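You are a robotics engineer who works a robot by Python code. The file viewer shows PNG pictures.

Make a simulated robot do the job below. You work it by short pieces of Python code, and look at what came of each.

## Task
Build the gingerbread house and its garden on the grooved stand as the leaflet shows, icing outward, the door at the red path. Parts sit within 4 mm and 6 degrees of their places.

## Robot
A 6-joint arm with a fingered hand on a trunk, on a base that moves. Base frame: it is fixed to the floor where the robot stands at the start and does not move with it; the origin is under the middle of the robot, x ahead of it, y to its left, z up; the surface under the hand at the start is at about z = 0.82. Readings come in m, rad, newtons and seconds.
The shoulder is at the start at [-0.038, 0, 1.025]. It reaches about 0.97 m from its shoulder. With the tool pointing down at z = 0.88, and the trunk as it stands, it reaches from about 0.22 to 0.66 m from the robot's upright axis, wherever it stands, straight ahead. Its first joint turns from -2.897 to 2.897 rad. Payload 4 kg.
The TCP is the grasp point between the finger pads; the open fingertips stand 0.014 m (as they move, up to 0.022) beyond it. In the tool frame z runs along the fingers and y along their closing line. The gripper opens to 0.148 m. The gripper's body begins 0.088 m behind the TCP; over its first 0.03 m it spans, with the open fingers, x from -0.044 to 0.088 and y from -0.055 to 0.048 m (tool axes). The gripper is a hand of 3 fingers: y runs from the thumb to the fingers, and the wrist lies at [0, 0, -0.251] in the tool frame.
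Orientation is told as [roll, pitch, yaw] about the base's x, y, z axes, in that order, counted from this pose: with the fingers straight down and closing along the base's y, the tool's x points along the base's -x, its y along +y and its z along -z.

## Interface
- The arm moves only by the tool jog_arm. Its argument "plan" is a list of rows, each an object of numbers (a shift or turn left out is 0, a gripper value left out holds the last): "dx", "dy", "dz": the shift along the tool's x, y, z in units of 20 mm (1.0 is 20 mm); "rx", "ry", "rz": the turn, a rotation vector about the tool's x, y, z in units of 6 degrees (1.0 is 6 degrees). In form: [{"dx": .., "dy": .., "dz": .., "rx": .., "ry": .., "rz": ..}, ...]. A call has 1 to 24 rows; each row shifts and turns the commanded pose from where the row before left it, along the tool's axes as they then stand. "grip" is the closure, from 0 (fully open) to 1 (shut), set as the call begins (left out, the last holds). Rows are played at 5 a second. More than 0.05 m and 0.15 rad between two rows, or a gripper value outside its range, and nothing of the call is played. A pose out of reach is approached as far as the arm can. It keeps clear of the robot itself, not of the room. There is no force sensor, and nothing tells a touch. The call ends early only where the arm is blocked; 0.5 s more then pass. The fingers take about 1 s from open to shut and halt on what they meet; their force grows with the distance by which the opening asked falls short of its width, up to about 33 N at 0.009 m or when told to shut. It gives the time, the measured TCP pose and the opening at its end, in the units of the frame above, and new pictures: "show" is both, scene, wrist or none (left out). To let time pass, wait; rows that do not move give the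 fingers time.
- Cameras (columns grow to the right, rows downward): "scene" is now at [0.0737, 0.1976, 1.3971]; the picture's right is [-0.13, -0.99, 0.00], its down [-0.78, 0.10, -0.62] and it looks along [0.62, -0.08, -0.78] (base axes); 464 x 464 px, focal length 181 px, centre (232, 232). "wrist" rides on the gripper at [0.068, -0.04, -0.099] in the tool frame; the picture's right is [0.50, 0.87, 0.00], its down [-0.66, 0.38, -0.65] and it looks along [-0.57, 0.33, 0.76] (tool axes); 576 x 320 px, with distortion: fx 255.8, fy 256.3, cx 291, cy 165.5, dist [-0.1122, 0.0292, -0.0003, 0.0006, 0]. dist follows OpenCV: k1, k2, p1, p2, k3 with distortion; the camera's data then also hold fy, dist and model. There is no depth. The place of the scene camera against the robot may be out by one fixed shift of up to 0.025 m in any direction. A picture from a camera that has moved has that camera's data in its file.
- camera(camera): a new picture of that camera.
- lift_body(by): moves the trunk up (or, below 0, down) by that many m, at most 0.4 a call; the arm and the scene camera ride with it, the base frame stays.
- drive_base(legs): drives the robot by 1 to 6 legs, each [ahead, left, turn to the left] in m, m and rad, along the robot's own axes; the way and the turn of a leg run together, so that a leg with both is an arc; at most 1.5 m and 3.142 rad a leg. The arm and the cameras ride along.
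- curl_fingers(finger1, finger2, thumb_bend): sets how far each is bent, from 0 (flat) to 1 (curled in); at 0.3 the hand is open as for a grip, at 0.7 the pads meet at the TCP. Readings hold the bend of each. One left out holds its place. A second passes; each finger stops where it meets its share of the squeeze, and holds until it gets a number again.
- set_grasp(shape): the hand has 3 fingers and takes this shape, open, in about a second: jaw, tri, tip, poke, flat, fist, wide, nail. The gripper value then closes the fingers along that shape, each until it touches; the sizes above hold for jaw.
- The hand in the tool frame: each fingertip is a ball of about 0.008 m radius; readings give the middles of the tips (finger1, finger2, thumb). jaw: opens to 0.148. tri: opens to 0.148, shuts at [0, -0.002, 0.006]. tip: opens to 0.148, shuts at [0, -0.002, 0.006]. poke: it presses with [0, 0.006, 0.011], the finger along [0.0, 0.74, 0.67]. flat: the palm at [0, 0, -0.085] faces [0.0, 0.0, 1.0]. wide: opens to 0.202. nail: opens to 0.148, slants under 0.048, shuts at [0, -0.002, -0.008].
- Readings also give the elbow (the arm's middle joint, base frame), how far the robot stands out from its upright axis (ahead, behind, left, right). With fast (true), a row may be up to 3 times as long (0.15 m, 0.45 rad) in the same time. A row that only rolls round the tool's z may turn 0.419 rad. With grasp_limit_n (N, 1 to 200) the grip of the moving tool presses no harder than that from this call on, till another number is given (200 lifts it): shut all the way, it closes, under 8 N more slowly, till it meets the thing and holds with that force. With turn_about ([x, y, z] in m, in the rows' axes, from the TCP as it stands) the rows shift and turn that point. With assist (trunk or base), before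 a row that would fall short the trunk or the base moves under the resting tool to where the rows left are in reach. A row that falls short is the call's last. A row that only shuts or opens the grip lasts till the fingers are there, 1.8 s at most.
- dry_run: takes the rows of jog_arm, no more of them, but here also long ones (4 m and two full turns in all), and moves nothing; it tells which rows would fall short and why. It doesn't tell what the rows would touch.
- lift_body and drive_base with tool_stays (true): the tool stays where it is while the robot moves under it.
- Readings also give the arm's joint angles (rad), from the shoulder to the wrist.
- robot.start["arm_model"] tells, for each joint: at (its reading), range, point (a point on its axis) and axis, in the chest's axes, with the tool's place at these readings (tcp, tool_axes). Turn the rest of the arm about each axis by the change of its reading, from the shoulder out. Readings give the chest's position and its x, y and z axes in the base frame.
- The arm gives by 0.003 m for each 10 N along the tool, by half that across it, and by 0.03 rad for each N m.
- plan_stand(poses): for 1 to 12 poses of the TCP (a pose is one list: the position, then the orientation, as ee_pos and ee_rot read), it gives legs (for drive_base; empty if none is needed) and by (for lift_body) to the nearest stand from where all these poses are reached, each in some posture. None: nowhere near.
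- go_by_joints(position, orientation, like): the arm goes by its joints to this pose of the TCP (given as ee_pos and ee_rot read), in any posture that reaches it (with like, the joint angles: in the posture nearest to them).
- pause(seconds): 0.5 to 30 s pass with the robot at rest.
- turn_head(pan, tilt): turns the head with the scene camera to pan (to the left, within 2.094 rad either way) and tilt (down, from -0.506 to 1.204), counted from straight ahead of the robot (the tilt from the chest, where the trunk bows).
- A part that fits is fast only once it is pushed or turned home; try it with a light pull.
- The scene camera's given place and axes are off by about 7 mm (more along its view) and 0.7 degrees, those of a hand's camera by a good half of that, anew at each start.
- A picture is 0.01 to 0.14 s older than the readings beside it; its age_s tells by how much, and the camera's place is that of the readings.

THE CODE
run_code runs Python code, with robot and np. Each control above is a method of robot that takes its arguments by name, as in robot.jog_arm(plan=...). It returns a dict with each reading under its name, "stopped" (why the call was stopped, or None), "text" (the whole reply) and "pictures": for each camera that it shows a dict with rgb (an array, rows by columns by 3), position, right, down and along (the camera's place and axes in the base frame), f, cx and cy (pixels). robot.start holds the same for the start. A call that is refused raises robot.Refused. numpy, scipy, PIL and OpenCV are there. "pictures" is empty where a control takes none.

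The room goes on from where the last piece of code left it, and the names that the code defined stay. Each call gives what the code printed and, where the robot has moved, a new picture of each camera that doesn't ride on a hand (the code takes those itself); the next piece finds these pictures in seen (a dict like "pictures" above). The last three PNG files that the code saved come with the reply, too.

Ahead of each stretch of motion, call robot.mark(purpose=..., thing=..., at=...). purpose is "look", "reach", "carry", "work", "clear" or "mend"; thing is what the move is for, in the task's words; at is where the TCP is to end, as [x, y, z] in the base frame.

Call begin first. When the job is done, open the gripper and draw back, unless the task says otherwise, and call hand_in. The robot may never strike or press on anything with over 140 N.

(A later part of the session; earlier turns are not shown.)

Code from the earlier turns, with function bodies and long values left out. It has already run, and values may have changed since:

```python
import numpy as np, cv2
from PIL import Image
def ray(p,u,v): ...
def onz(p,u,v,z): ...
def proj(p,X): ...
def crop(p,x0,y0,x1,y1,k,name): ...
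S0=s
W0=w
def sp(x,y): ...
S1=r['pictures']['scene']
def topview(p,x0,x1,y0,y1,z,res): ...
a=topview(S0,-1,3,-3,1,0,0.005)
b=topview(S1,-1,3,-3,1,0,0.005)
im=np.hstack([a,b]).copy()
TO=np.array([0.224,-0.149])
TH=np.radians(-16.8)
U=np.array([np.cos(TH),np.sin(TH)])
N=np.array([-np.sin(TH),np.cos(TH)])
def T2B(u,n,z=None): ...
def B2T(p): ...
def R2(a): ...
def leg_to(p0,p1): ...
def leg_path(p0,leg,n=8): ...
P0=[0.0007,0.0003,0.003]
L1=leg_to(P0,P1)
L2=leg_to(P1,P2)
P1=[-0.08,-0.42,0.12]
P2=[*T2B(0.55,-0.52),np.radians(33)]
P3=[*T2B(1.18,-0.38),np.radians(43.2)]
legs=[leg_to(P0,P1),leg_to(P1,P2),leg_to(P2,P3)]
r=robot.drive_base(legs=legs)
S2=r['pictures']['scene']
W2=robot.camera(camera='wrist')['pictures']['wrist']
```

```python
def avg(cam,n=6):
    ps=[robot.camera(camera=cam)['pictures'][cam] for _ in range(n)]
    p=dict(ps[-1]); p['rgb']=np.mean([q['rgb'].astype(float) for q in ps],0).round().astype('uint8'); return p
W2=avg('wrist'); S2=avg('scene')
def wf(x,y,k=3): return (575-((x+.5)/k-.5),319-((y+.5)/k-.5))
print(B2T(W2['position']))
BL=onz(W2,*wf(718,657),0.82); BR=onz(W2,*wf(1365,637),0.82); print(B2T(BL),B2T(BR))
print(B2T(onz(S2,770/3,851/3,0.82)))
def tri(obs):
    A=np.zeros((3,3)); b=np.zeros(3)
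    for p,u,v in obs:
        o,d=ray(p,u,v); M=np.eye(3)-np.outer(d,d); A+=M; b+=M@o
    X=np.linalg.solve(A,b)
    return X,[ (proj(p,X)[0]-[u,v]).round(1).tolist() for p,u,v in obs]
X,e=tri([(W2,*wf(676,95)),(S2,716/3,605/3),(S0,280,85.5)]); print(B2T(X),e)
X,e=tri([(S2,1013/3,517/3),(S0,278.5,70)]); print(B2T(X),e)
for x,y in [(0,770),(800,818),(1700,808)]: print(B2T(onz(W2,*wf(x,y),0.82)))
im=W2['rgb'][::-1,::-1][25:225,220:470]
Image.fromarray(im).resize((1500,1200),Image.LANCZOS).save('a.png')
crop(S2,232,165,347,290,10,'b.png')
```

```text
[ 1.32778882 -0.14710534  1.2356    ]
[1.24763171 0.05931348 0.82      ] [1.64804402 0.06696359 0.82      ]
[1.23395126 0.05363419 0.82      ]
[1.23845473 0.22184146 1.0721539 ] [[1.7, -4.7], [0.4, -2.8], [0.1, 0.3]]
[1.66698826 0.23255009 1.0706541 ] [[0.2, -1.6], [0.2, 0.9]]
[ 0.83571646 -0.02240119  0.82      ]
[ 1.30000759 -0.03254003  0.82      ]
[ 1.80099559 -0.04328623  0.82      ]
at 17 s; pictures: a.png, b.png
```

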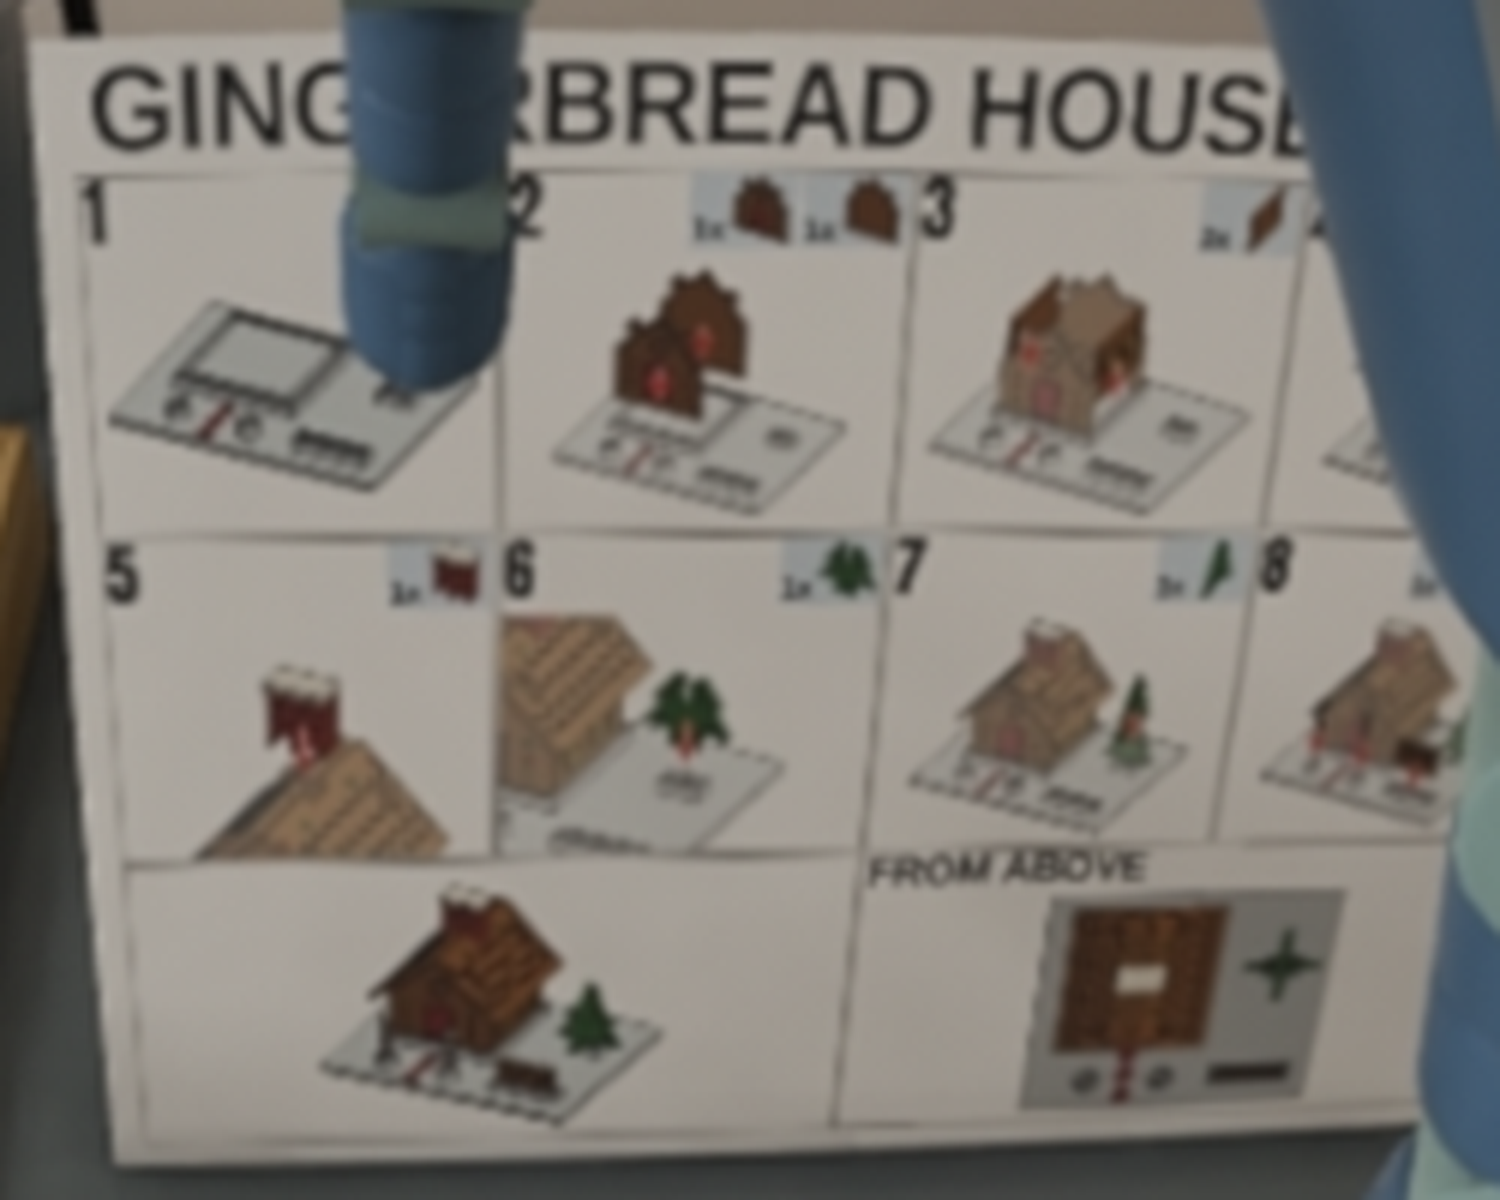

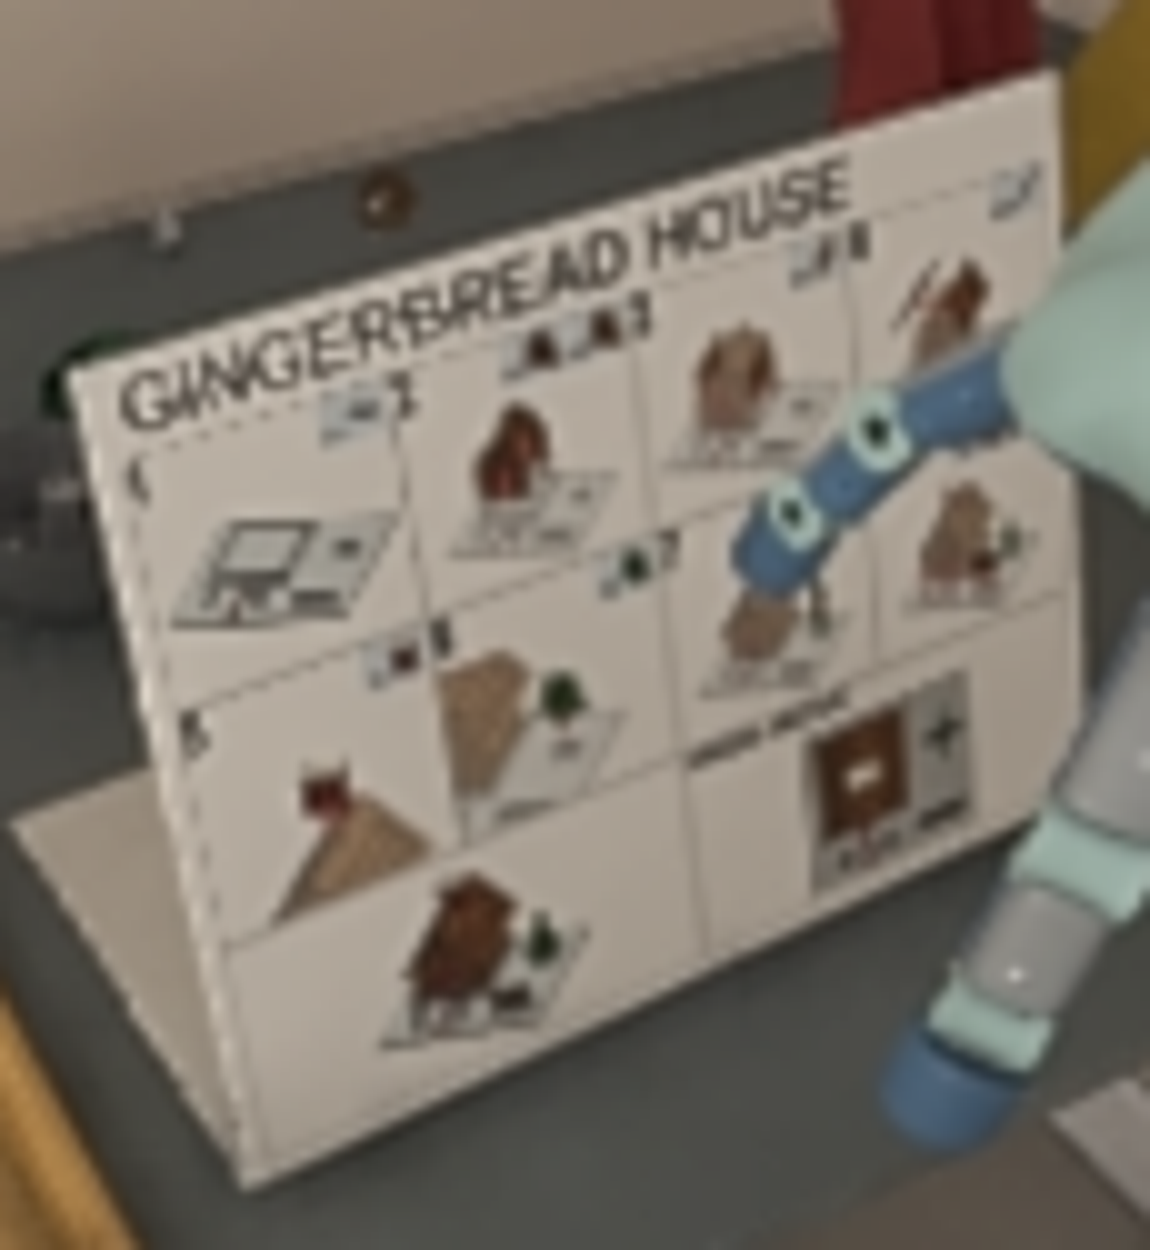

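```python
from scipy.spatial.transform import Rotation as Rot, Slerp
R0=np.diag([-1.,1,-1])
def rpy2R(rpy): return Rot.from_euler('xyz',rpy).as_matrix()@R0
def R2rpy(R): return Rot.from_matrix(R@R0.T).as_euler('xyz')
ST={}
def upd(r):
    ST.update({k:v for k,v in r.items() if k not in('pictures','text')})
    ST['p']=np.array(r['ee_pos'],float); ST['R']=rpy2R(r['ee_rot'])
    return r
upd(r)
def rows_for(p0,Ra,wps):
    # wps: list of (pos,R,step_m[,step_rad]); straight pieces
    rows=[]; p=np.array(p0,float); R=Ra.copy()
    for w_ in wps:
        p1=np.array(w_[0],float); R1=R if w_[1] is None else w_[1]; st=w_[2] if len(w_)>2 else 0.04; sr=w_[3] if len(w_)>3 else 0.13
        rv=Rot.from_matrix(R.T@R1).as_rotvec()
        n=max(1,int(np.ceil(max(np.linalg.norm(p1-p)/st,np.linalg.norm(rv)/sr)-1e-6)))
        dp=(p1-p)/n; dR=Rot.from_rotvec(rv/n).as_matrix()
        for i in range(n):
            d=R.T@dp/0.02; q=rv/n/np.radians(6)
            rows.append(dict(dx=float(d[0]),dy=float(d[1]),dz=float(d[2]),rx=float(q[0]),ry=float(q[1]),rz=float(q[2])))
            R=R@dR
        p=p1
    return rows
def move(wps,grip=None,quiet=False,base=None,**kw):
    p0,Ra=(ST['p'],ST['R']) if base is None else base
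    rows=rows_for(p0,Ra,wps)
    for i in range(0,len(rows),24):
        a=dict(plan=rows[i:i+24],**kw)
        if grip is not None: a['grip']=grip
        r=upd(robot.jog_arm(**a))
        if r['stopped']: break
    if not quiet:
        print('rows',len(rows),'t',r['t'],'stopped',r['stopped'],'T',B2T(ST['p']).round(4),'err mm',((ST['p']-wps[-1][0])*1000).round(1),'rot',r['ee_rot'],'w',r['gripper_width'])
    return r
def dT(du,dn,dz): return np.array([*(du*U+dn*N),dz])
tgt=ST['p']+dT(0.065,0.107,-0.095)
robot.mark(purpose='look',thing='the leaflet',at=[float(x) for x in tgt+dT(0.17,0,0)])
r=move([(tgt,None,0.035)])
W3=avg('wrist')
r=move([(tgt+dT(0.17,0,0),None,0.035)])
W4=avg('wrist')
print(r['text'])
Image.fromarray(W3['rgb'][::-1,::-1][:,100:470]).resize((1480,1280),Image.LANCZOS).save('a.png')
Image.fromarray(W4['rgb'][::-1,::-1][:,100:470]).resize((1480,1280),Image.LANCZOS).save('b.png')
```

```text
rows 5 t 18.4 stopped None T [1.3914 0.0381 1.0418] err mm [-0.1 -0.4 -1.1] rot [0.0, 0.003, 0.754] w 0.148
rows 5 t 19.8 stopped None T [1.5607 0.0389 1.0445] err mm [-0.5  0.6  1.6] rot [0.004, 0.0, 0.756] w 0.148
t: 19.8
ee_pos: [1.7293, -0.5628, 1.0445]
ee_rot: [0.004, 0.0, 0.756]
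gripper_width: 0.148
shape: jaw
bend: [0.3, 0.3, 0.3]
fingertips: [[0.0702, 0.0405, 0.0061], [-0.0712, 0.041, 0.0062], [0.0, -0.0823, 0.0069]]
joint angles: [0.232, 0.475, 0.0, 1.03, 0.045, 1.456, -1.806]
elbow: [1.4275, -0.7389, 1.2985]
joints allow a turn about the tool's z of: [4.712, -1.047]
trunk travel left (down, up): [-0.175, 0.142]
robot x, y, heading: [1.2398, -0.851, 0.758]
stands out: [0.638, 0.313, 0.331, 0.26]
chest position: [1.1905, -0.8978, 1.0313]
chest axes: [[0.7156, 0.6729, -0.1874], [-0.685, 0.7285, 0.0], [0.1365, 0.1284, 0.9823]]
head pan, tilt: [0.099, 0.799]
at 20 s; pictures: scene, a.png, b.png
```

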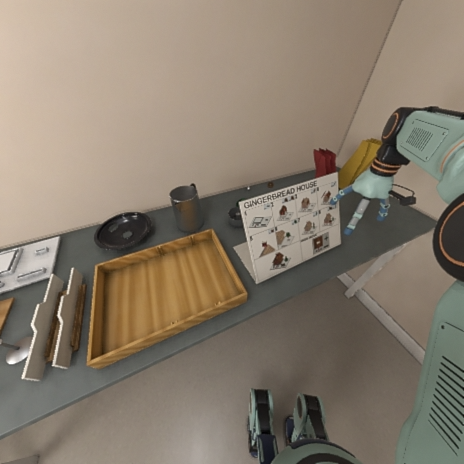

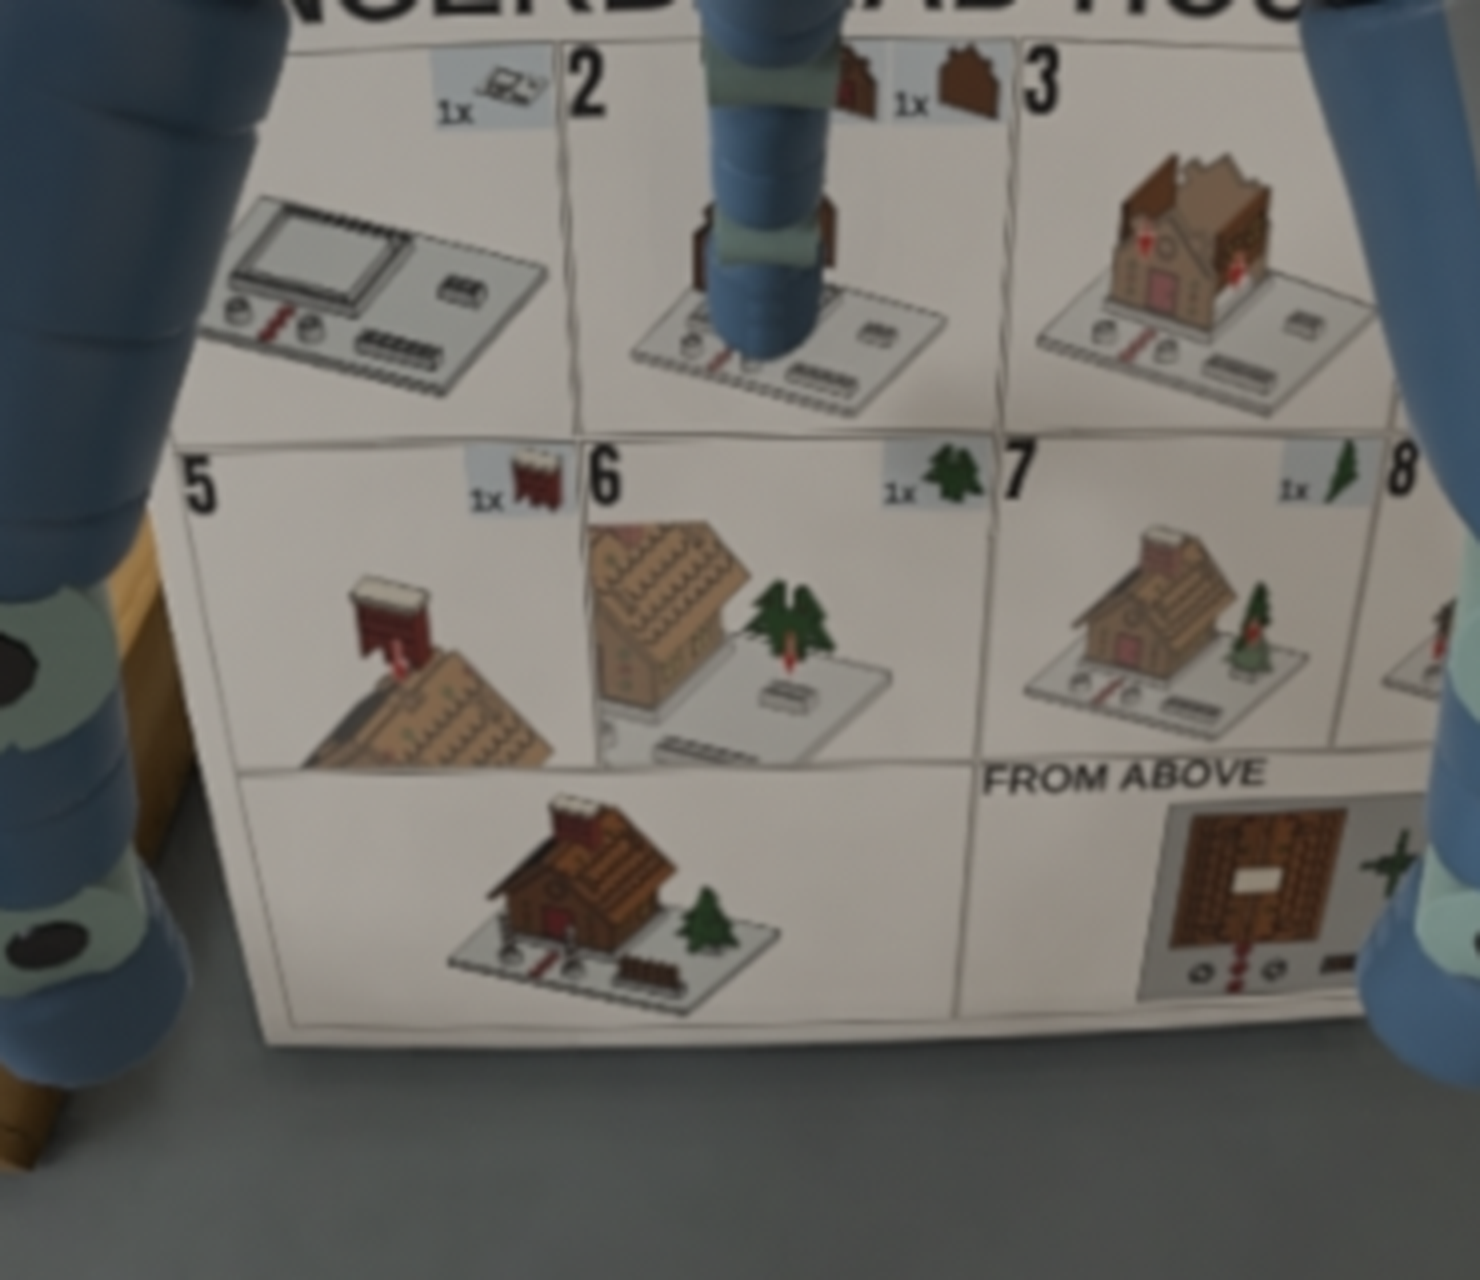

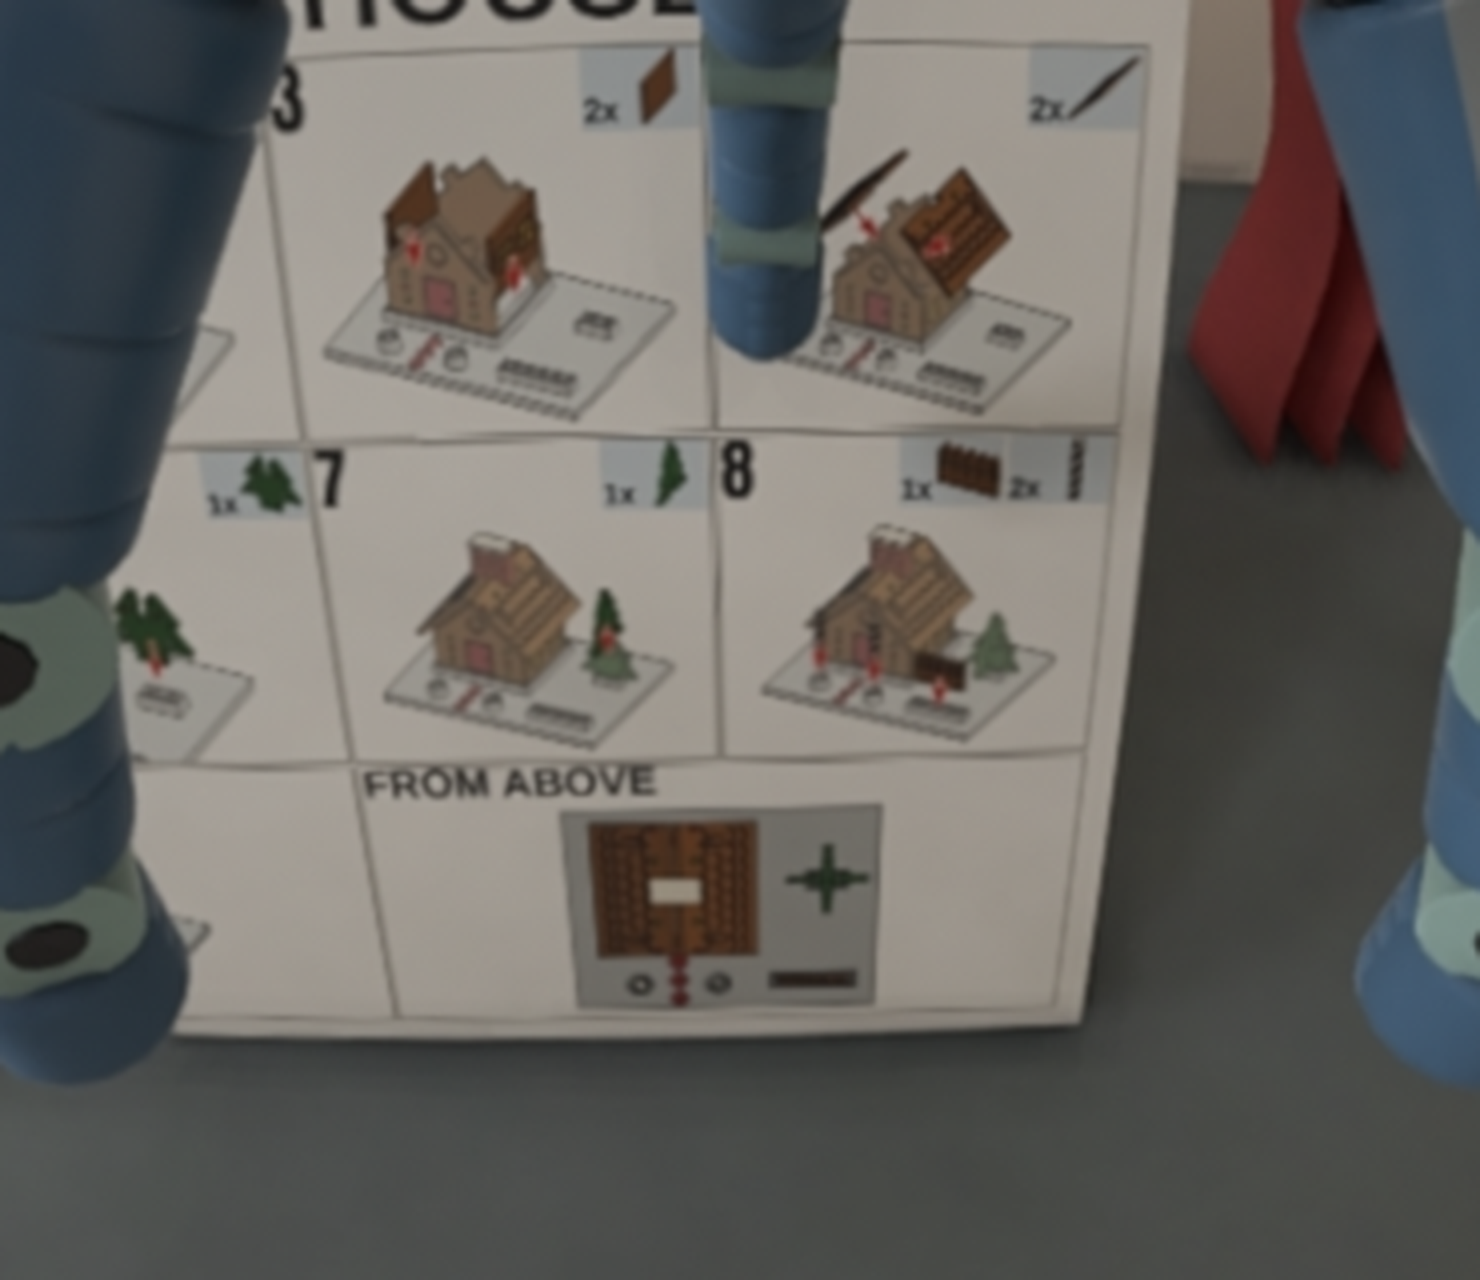

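```python
def sharpen(a,s_=1.2,k=1.2):
    a=a.astype('f4'); b=cv2.GaussianBlur(a,(0,0),s_); return np.clip(a+k*(a-b),0,255)
def z4(p,x0,y0,x1,y1,k,g=1.5):
    im=np.clip(sharpen(p['rgb'][::-1,::-1][:,100:470])*g,0,255).astype('uint8')[y0//4:y1//4,x0//4:x1//4]
    return cv2.resize(im,None,fx=k,fy=k,interpolation=cv2.INTER_LANCZOS4)
Image.fromarray(z4(W4,300,120,1120,440,9)).save('a.png')
Image.fromarray(z4(W4,540,780,900,1030,14,1.8)).save('b.png')
Image.fromarray(z4(W3,280,430,1000,1030,8)).save('c.png')
```

```text
at 20 s; pictures: a.png, b.png, c.png
```

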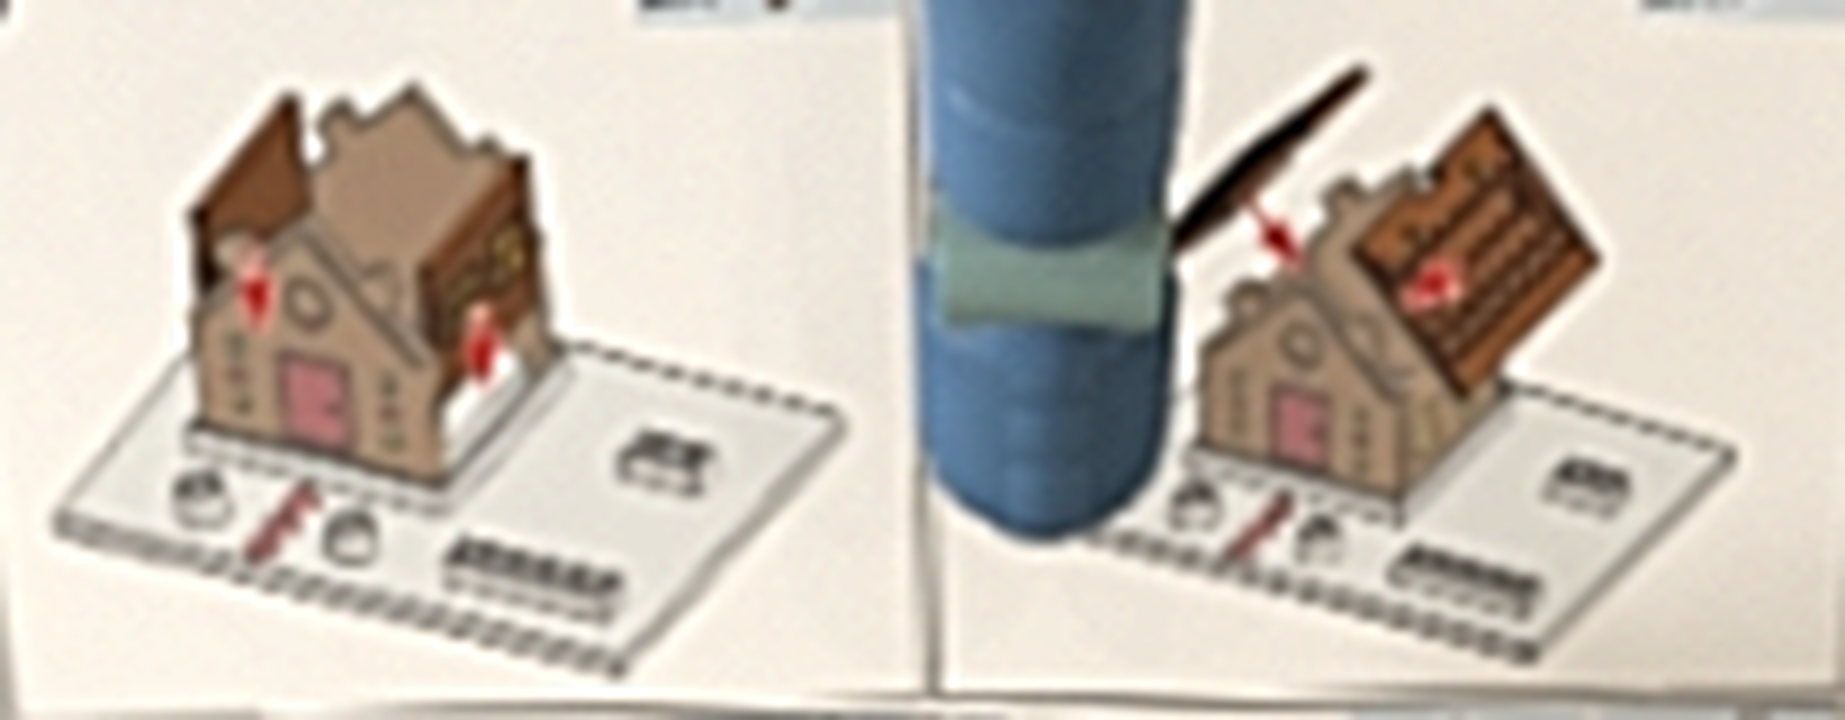

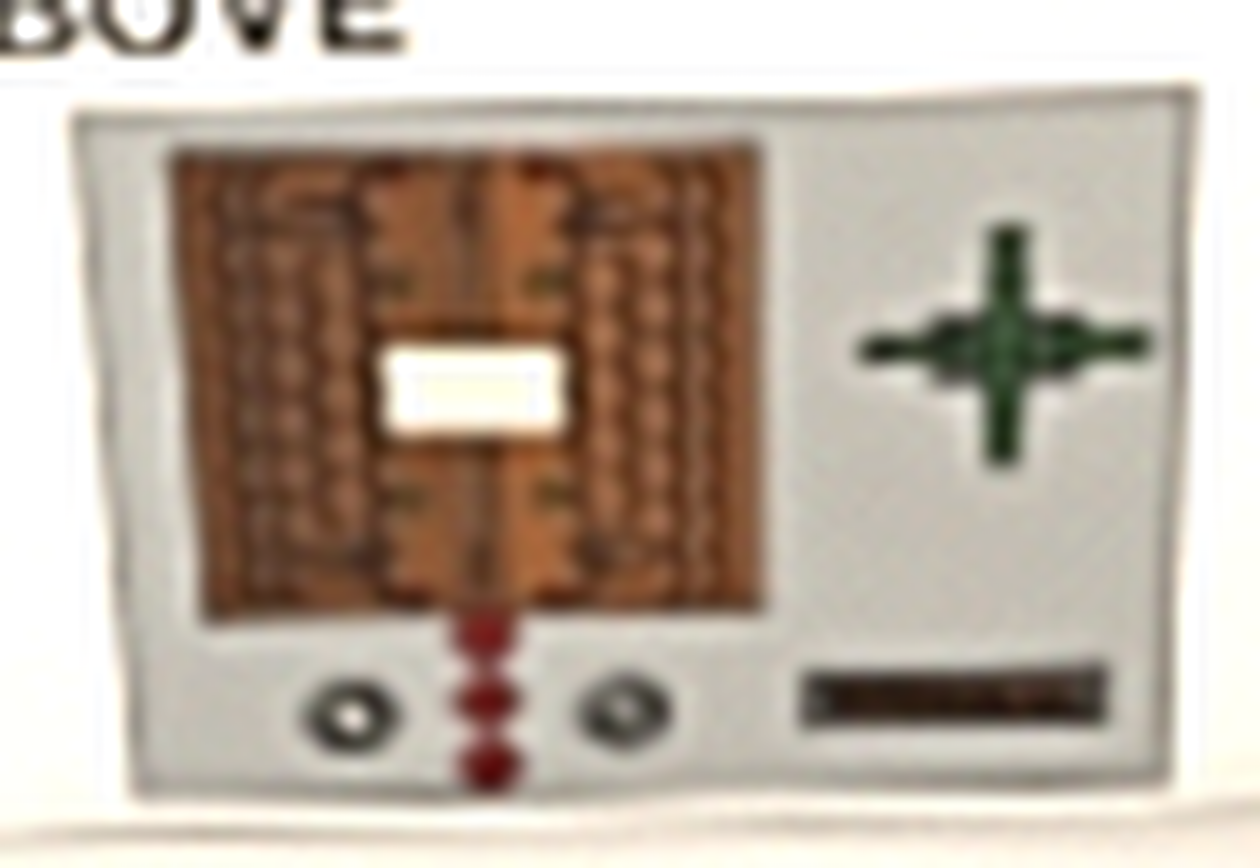

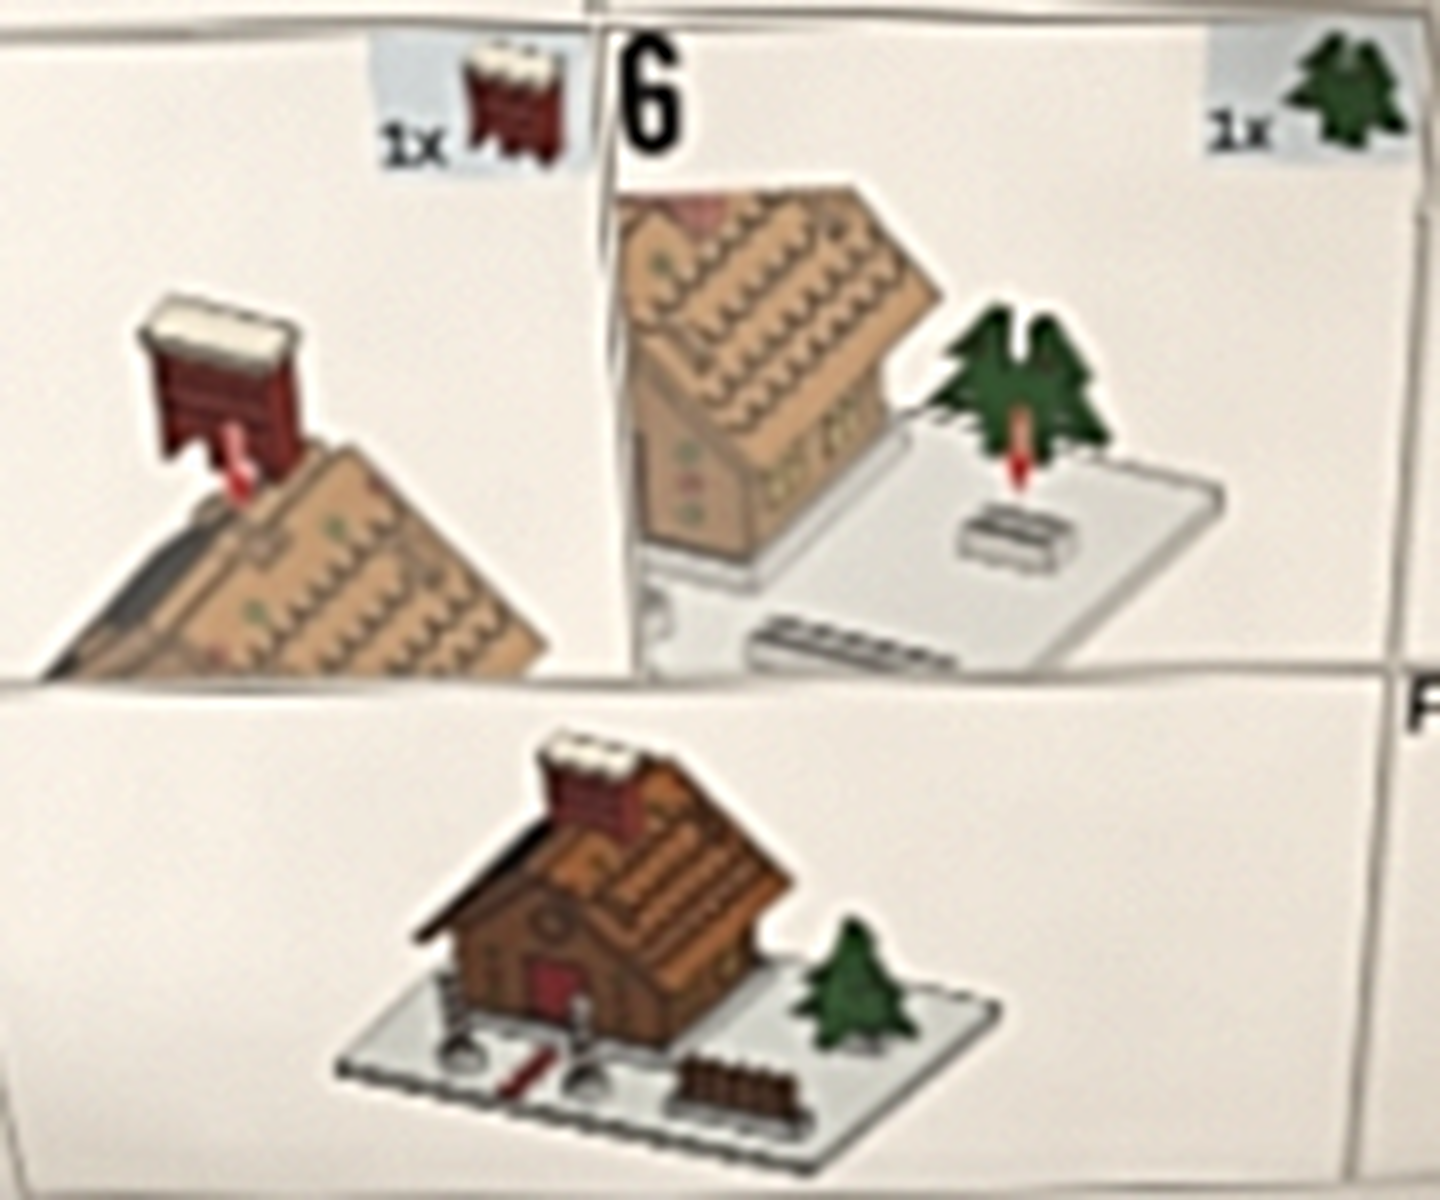

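```python
bx,by,bh=ST['robot x, y, heading']
for z in [0.88,0.95,1.05]:
  for d in [0.62,0.66,0.70,0.74,0.78,0.82]:
    p=[bx+d*np.cos(bh),by+d*np.sin(bh),z,0,0,bh]
    q=robot.plan_stand(poses=[p])
    print(z,d,{k:v for k,v in q.items() if k not in('pictures','text','stopped')})
print(q['text'])
crop(S0,225,330,400,464,6,'a.png'); crop(S1,190,310,410,464,6,'b.png')
```

```text
0.88 0.62 {'legs': [[0.075, 0.0, 0.0]], 'by': 0.1}
0.88 0.66 {'legs': [[0.15, 0.0, 0.0]], 'by': 0.0}
0.88 0.7 {'legs': [[0.15, 0.0, 0.0]], 'by': 0.1}
0.88 0.74 {'legs': [[0.225, 0.0, 0.0]], 'by': 0.0}
0.88 0.78 {'legs': [[0.225, 0.0, 0.0]], 'by': 0.1}
0.88 0.82 {'legs': [[0.3, 0.0, 0.0]], 'by': 0.0}
0.95 0.62 {'legs': [[0.075, 0.0, 0.0]], 'by': 0.1}
0.95 0.66 {'legs': [[0.15, 0.0, 0.0]], 'by': 0.0}
0.95 0.7 {'legs': [[0.15, 0.0, 0.0]], 'by': 0.1}
0.95 0.74 {'legs': [[0.225, 0.0, 0.0]], 'by': 0.0}
0.95 0.78 {'legs': [[0.3, 0.0, 0.0]], 'by': 0.0}
0.95 0.82 {'legs': [[0.3, 0.0, 0.0]], 'by': 0.0}
1.05 0.62 {'legs': [[0.15, 0.0, 0.0]], 'by': 0.0}
1.05 0.66 {'legs': [[0.15, 0.0, 0.0]], 'by': 0.1}
1.05 0.7 {'legs': [[0.225, 0.0, 0.0]], 'by': 0.0}
1.05 0.74 {'legs': [[0.225, 0.0, 0.0]], 'by': 0.1}
1.05 0.78 {'legs': [[0.3, -0.075, 0.0]], 'by': 0.1}
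1.05 0.82 {'legs': [[0.3, -0.075, 0.0]], 'by': 0.1}
legs: [[0.3, -0.075, 0.0]]
by: 0.1
at 20 s; pictures: scene, a.png, b.png
```

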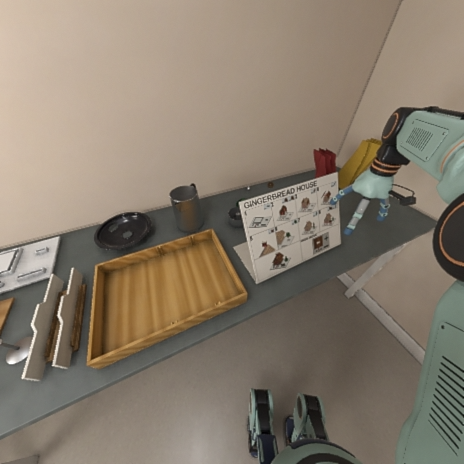

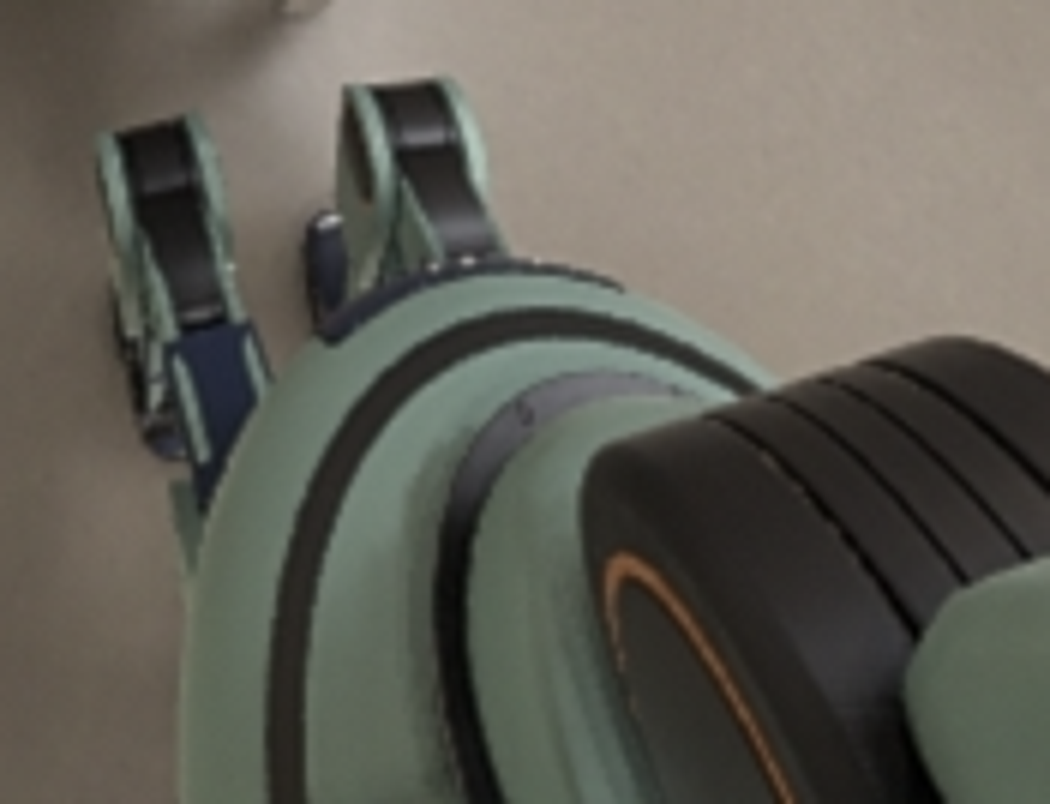

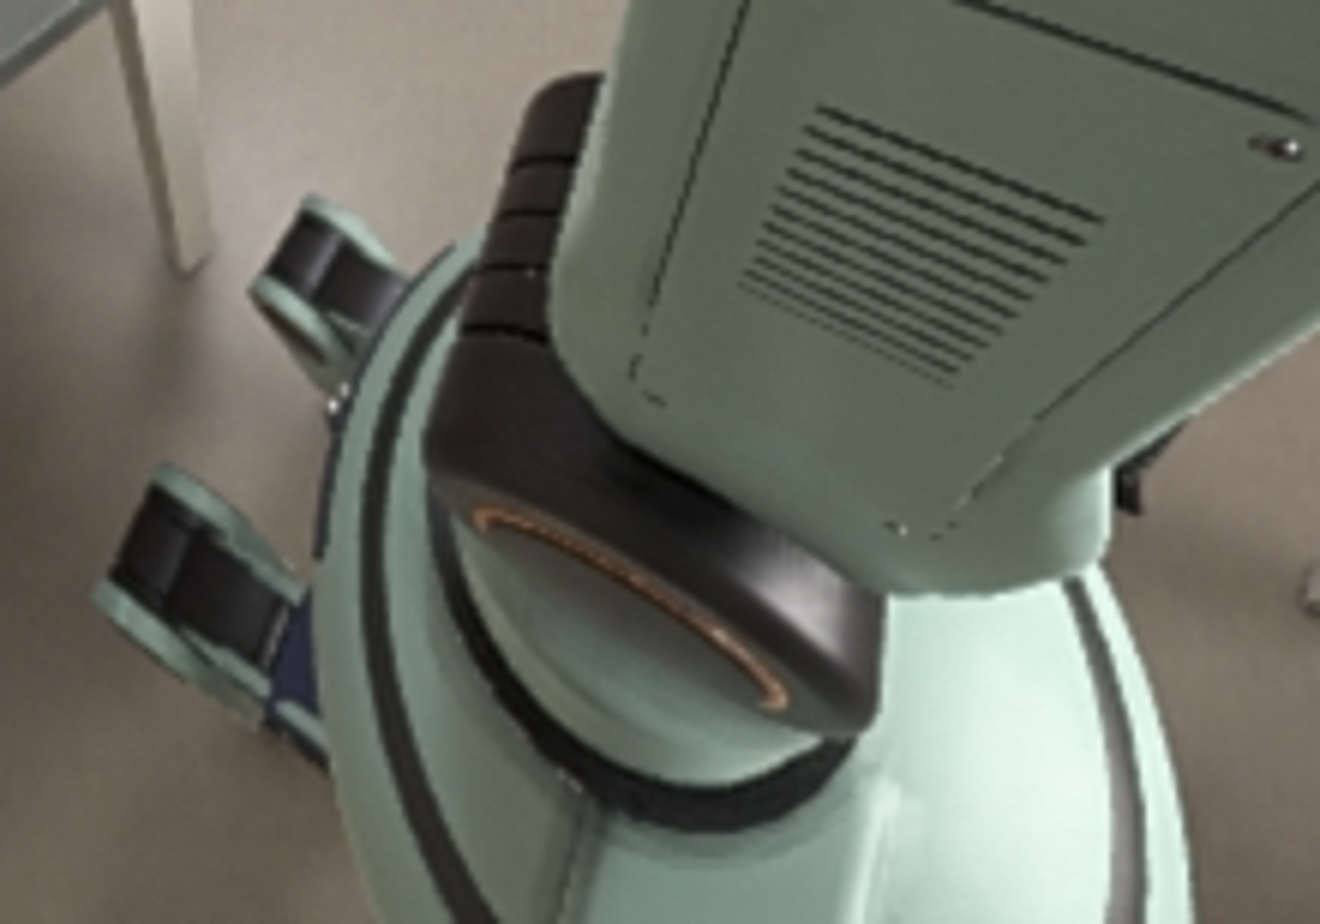

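```python
def ony(p,u,v,y):
    o,d=ray(p,u,v); return o+d*(y-o[1])/d[1]
def c2(x,y,x0,y0,k): return (x0+(x+.5)/k-.5,y0+(y+.5)/k-.5)
print('led',ony(S0,*c2(467,263,225,330,6),0),ony(S1,*c2(337,400,190,310,6),0))
print(tri([(S0,*c2(467,263,225,330,6)),(S1,*c2(337,400,190,310,6))]))
print('knee R',tri([(S0,*c2(345,87,225,330,6)),(S1,*c2(250,290,190,310,6))]))
print('knee L',tri([(S0,*c2(100,135,225,330,6)),(S1,*c2(92,598,190,310,6))]))
for z in [0.7,0.75,0.8,0.85,0.9]:
    print(z,[onz(S0,*c2(x,y,225,330,6),z)[:2].round(3) for x,y in [(467,258),(380,290),(300,370),(210,530),(180,700),(620,290)]])
print('stand FR',B2T(onz(S2,181/3,711/3,0.83)), 'tree',B2T(onz(S2,125/3,748/3,0.84)),'fence',B2T(onz(S2,92/3,816/3,0.84)))
def ttop(p,u0,u1,n0,n1,z,res,interp=cv2.INTER_CUBIC):
    us=np.arange(u0,u1,res); ns=np.arange(n1,n0,-res)
    UU,NN=np.meshgrid(us,ns)
    P=np.stack([TO[0]+UU*U[0]+NN*N[0],TO[1]+UU*U[1]+NN*N[1],np.full(UU.shape,z)],-1).reshape(-1,3)
    uv=proj(p,P); d=P-p['position']; a=d@p['along']; uv[a<0.55*np.linalg.norm(d,axis=1)]=-100
    return cv2.remap(p['rgb'],uv[:,0].reshape(UU.shape).astype('f4'),uv[:,1].reshape(UU.shape).astype('f4'),interp)
def grid(im,u0,u1,n0,n1,res,st):
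    im=im.copy()
    for u in np.arange(np.ceil(u0/st)*st,u1,st):
        x=int(round((u-u0)/res)); ov=im.copy(); cv2.line(ov,(x,0),(x,im.shape[0]),(255,255,0),1); im=cv2.addWeighted(ov,.35,im,.65,0); cv2.putText(im,'%.2f'%u,(x+2,12),0,0.45,(255,255,0),1)
    for n in np.arange(np.ceil(n0/st)*st,n1,st):
        y=int(round((n1-n)/res)); ov=im.copy(); cv2.line(ov,(0,y),(im.shape[1],y),(255,255,0),1); im=cv2.addWeighted(ov,.35,im,.65,0); cv2.putText(im,'%.2f'%n,(2,y-2),0,0.45,(255,255,0),1)
    return im
a=(-0.1,0.7,-0.05,0.75)
Image.fromarray(np.hstack([grid(ttop(p,*a,0.835,0.001),*a,0.001,0.1) for p in (S0,W0)])).save('a.png')
def onn(p,u,v,n):
    o,d=ray(p,u,v); t=(n-B2T(o)[1])/(d[:2]@N); return B2T(o+d*t)
for n in (0.66,0.63,0.60): print('handle',n,onn(S0,60,278,n),onn(S0,92,292,n),onn(S0,50,348,n))
print('door foot',B2T(onz(S0,178,335,0)),B2T(onz(S0,140,460,0)), B2T(onz(S0,184,330,0)))
```

```text
led [0.05353608 0.         0.74933417] [ 5.92857195e-02 -1.38777878e-17  6.54402444e-01]
(array([0.05501343, 0.02919672, 0.84293102]), [[-0.0, 0.8], [-0.4, -0.7]])
knee R (array([ 0.17294448, -0.08670088,  0.26302692]), [[0.1, -0.3], [0.2, 0.3]])
knee L (array([0.15908343, 0.14057258, 0.33831949]), [[0.1, -0.2], [0.1, 0.3]])
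0.7 [array([ 0.054, -0.016]), array([0.047, 0.032]), array([0.023, 0.08 ]), array([-0.024,  0.135]), array([-0.072,  0.159]), array([ 0.032, -0.087])]
0.75 [array([ 0.055, -0.   ]), array([0.049, 0.044]), array([0.027, 0.088]), array([-0.017,  0.139]), array([-0.062,  0.162]), array([ 0.035, -0.067])]
0.8 [array([0.057, 0.015]), array([0.051, 0.056]), array([0.031, 0.097]), array([-0.01 ,  0.144]), array([-0.051,  0.164]), array([ 0.038, -0.046])]
0.85 [array([0.058, 0.03 ]), array([0.053, 0.068]), array([0.034, 0.105]), array([-0.003,  0.148]), array([-0.041,  0.167]), array([ 0.041, -0.026])]
0.9 [array([0.06 , 0.045]), array([0.055, 0.079]), array([0.038, 0.114]), array([0.004, 0.153]), array([-0.03,  0.17]), array([ 0.044, -0.005])]
stand FR [0.56498216 0.59121471 0.83      ] tree [0.51774901 0.52894787 0.84      ] fence [0.50845125 0.41901455 0.84      ]
handle 0.66 [-0.14709511  0.66        1.04954881] [-0.13931928  0.66        0.94990526] [-0.26062293  0.66        0.96292055]
handle 0.63 [-0.15492284  0.63        1.07760469] [-0.1477747   0.63        0.98600482] [-0.25928619  0.63        0.99796946]
handle 0.6 [-0.16275056  0.6         1.10566058] [-0.15623013  0.6         1.02210438] [-0.25794944  0.6         1.03301836]
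door foot [-0.08949236  0.68538549  0.        ] [-6.38041133e-01  6.82516059e-01 -2.22044605e-16] [-0.05375899  0.65508807  0.        ]
at 20 s; pictures: a.png
```

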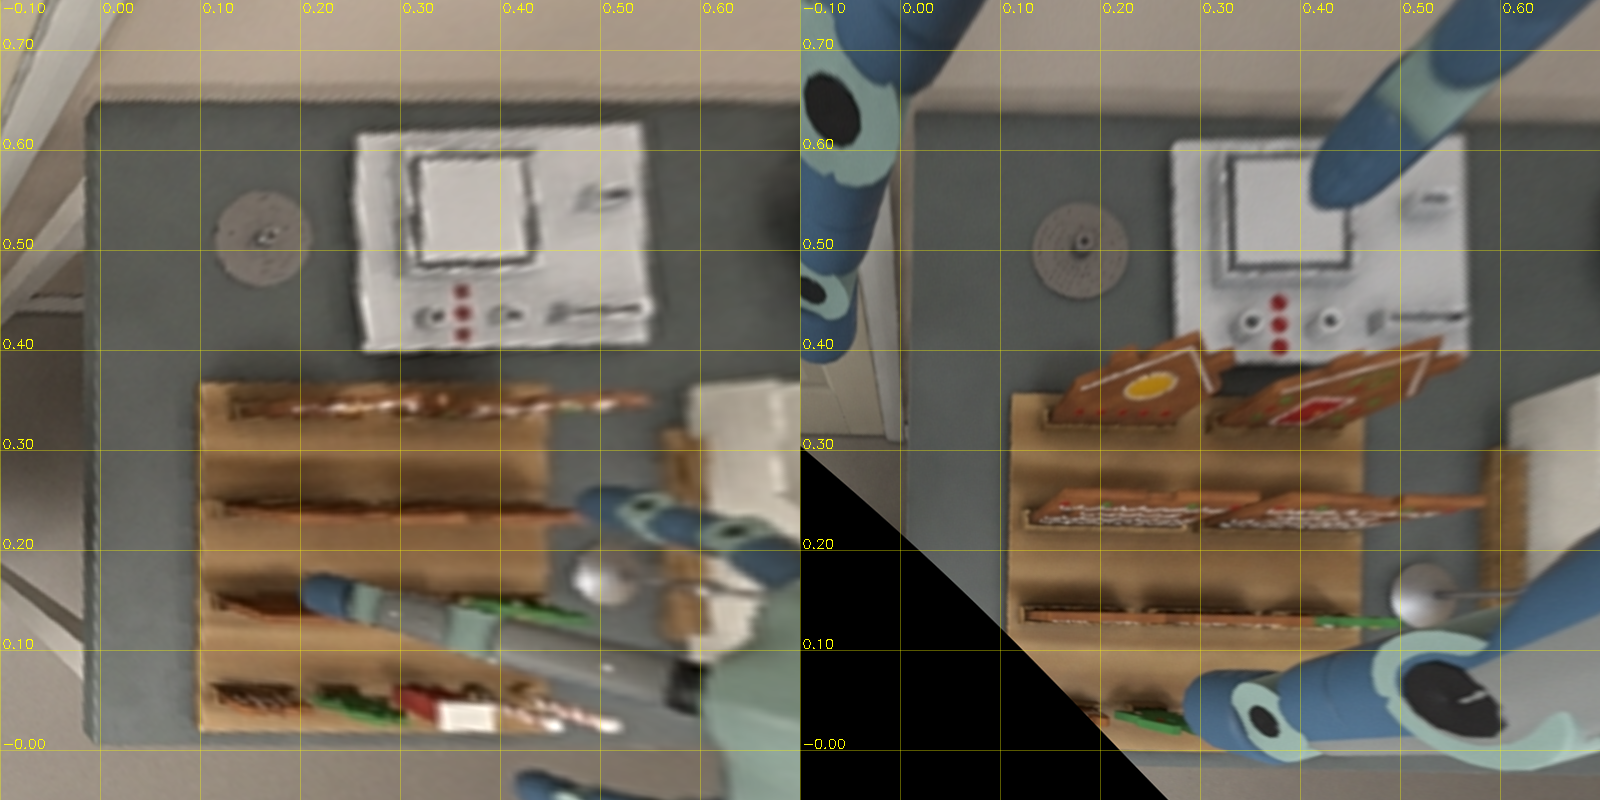

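```python
robot.mark(purpose='reach',thing='the gingerbread parts in the rack',at=[float(x) for x in T2B(0.30,0.0,1.144)])
r=upd(robot.lift_body(by=0.1)); print(r['text'])
Pa=list(ST['robot x, y, heading']); Pb=[*T2B(-0.085,-0.42),np.radians(43.2)]
leg=leg_to(Pa,Pb); print(leg)
r=upd(robot.drive_base(legs=[leg])); print(r['text'])
S3=avg('scene'); W5=avg('wrist')
def show(p,name,k=3,g=1.0,flip=True):
    im=p['rgb'][::-1,::-1] if flip else p['rgb']
    im=np.clip(sharpen(im,1.0,0.6)*g,0,255).astype('uint8')
    Image.fromarray(cv2.resize(im,None,fx=k,fy=k,interpolation=cv2.INTER_CUBIC)).save(name)
show(W5,'a.png'); show(S3,'b.png',2,flip=False)
```

```text
t: 21.5
ee_pos: [1.7298, -0.5637, 1.1429]
ee_rot: [0.0, -0.002, 0.753]
gripper_width: 0.148
shape: jaw
bend: [0.3, 0.3, 0.3]
fingertips: [[0.0702, 0.0405, 0.0061], [-0.0712, 0.041, 0.0062], [0.0, -0.0823, 0.0069]]
joint angles: [0.23, 0.48, 0.0, 1.119, 0.03, 1.412, -1.803]
elbow: [1.4282, -0.7346, 1.4113]
trunk travel left (down, up): [-0.275, 0.042]
robot x, y, heading: [1.2398, -0.851, 0.758]
stands out: [0.637, 0.279, 0.331, 0.26]
chest position: [1.1992, -0.8892, 1.129]
chest axes: [[0.7222, 0.679, -0.1319], [-0.685, 0.7285, 0.0], [0.0961, 0.0903, 0.9913]]
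head pan, tilt: [0.099, 0.799]
[-0.6640131050691624, 1.07204789210698, -0.004017763138449593]
t: 31.0
ee_pos: [0.5156, -0.2479, 1.1431]
ee_rot: [-0.002, -0.004, 0.763]
gripper_width: 0.148
shape: jaw
bend: [0.3, 0.3, 0.3]
fingertips: [[0.0702, 0.0405, 0.0061], [-0.0712, 0.041, 0.0062], [0.0, -0.0823, 0.0069]]
joint angles: [0.23, 0.48, 0.0, 1.117, 0.031, 1.412, -1.805]
elbow: [0.2165, -0.4262, 1.4113]
trunk travel left (down, up): [-0.275, 0.042]
robot x, y, heading: [0.0305, -0.5369, 0.759]
stands out: [0.638, 0.278, 0.332, 0.26]
chest position: [-0.0136, -0.5766, 1.129]
chest axes: [[0.717, 0.6844, -0.1325], [-0.6905, 0.7233, -0.0004], [0.0955, 0.0918, 0.9912]]
head pan, tilt: [0.099, 0.799]
at 31 s; pictures: scene, a.png, b.png
```

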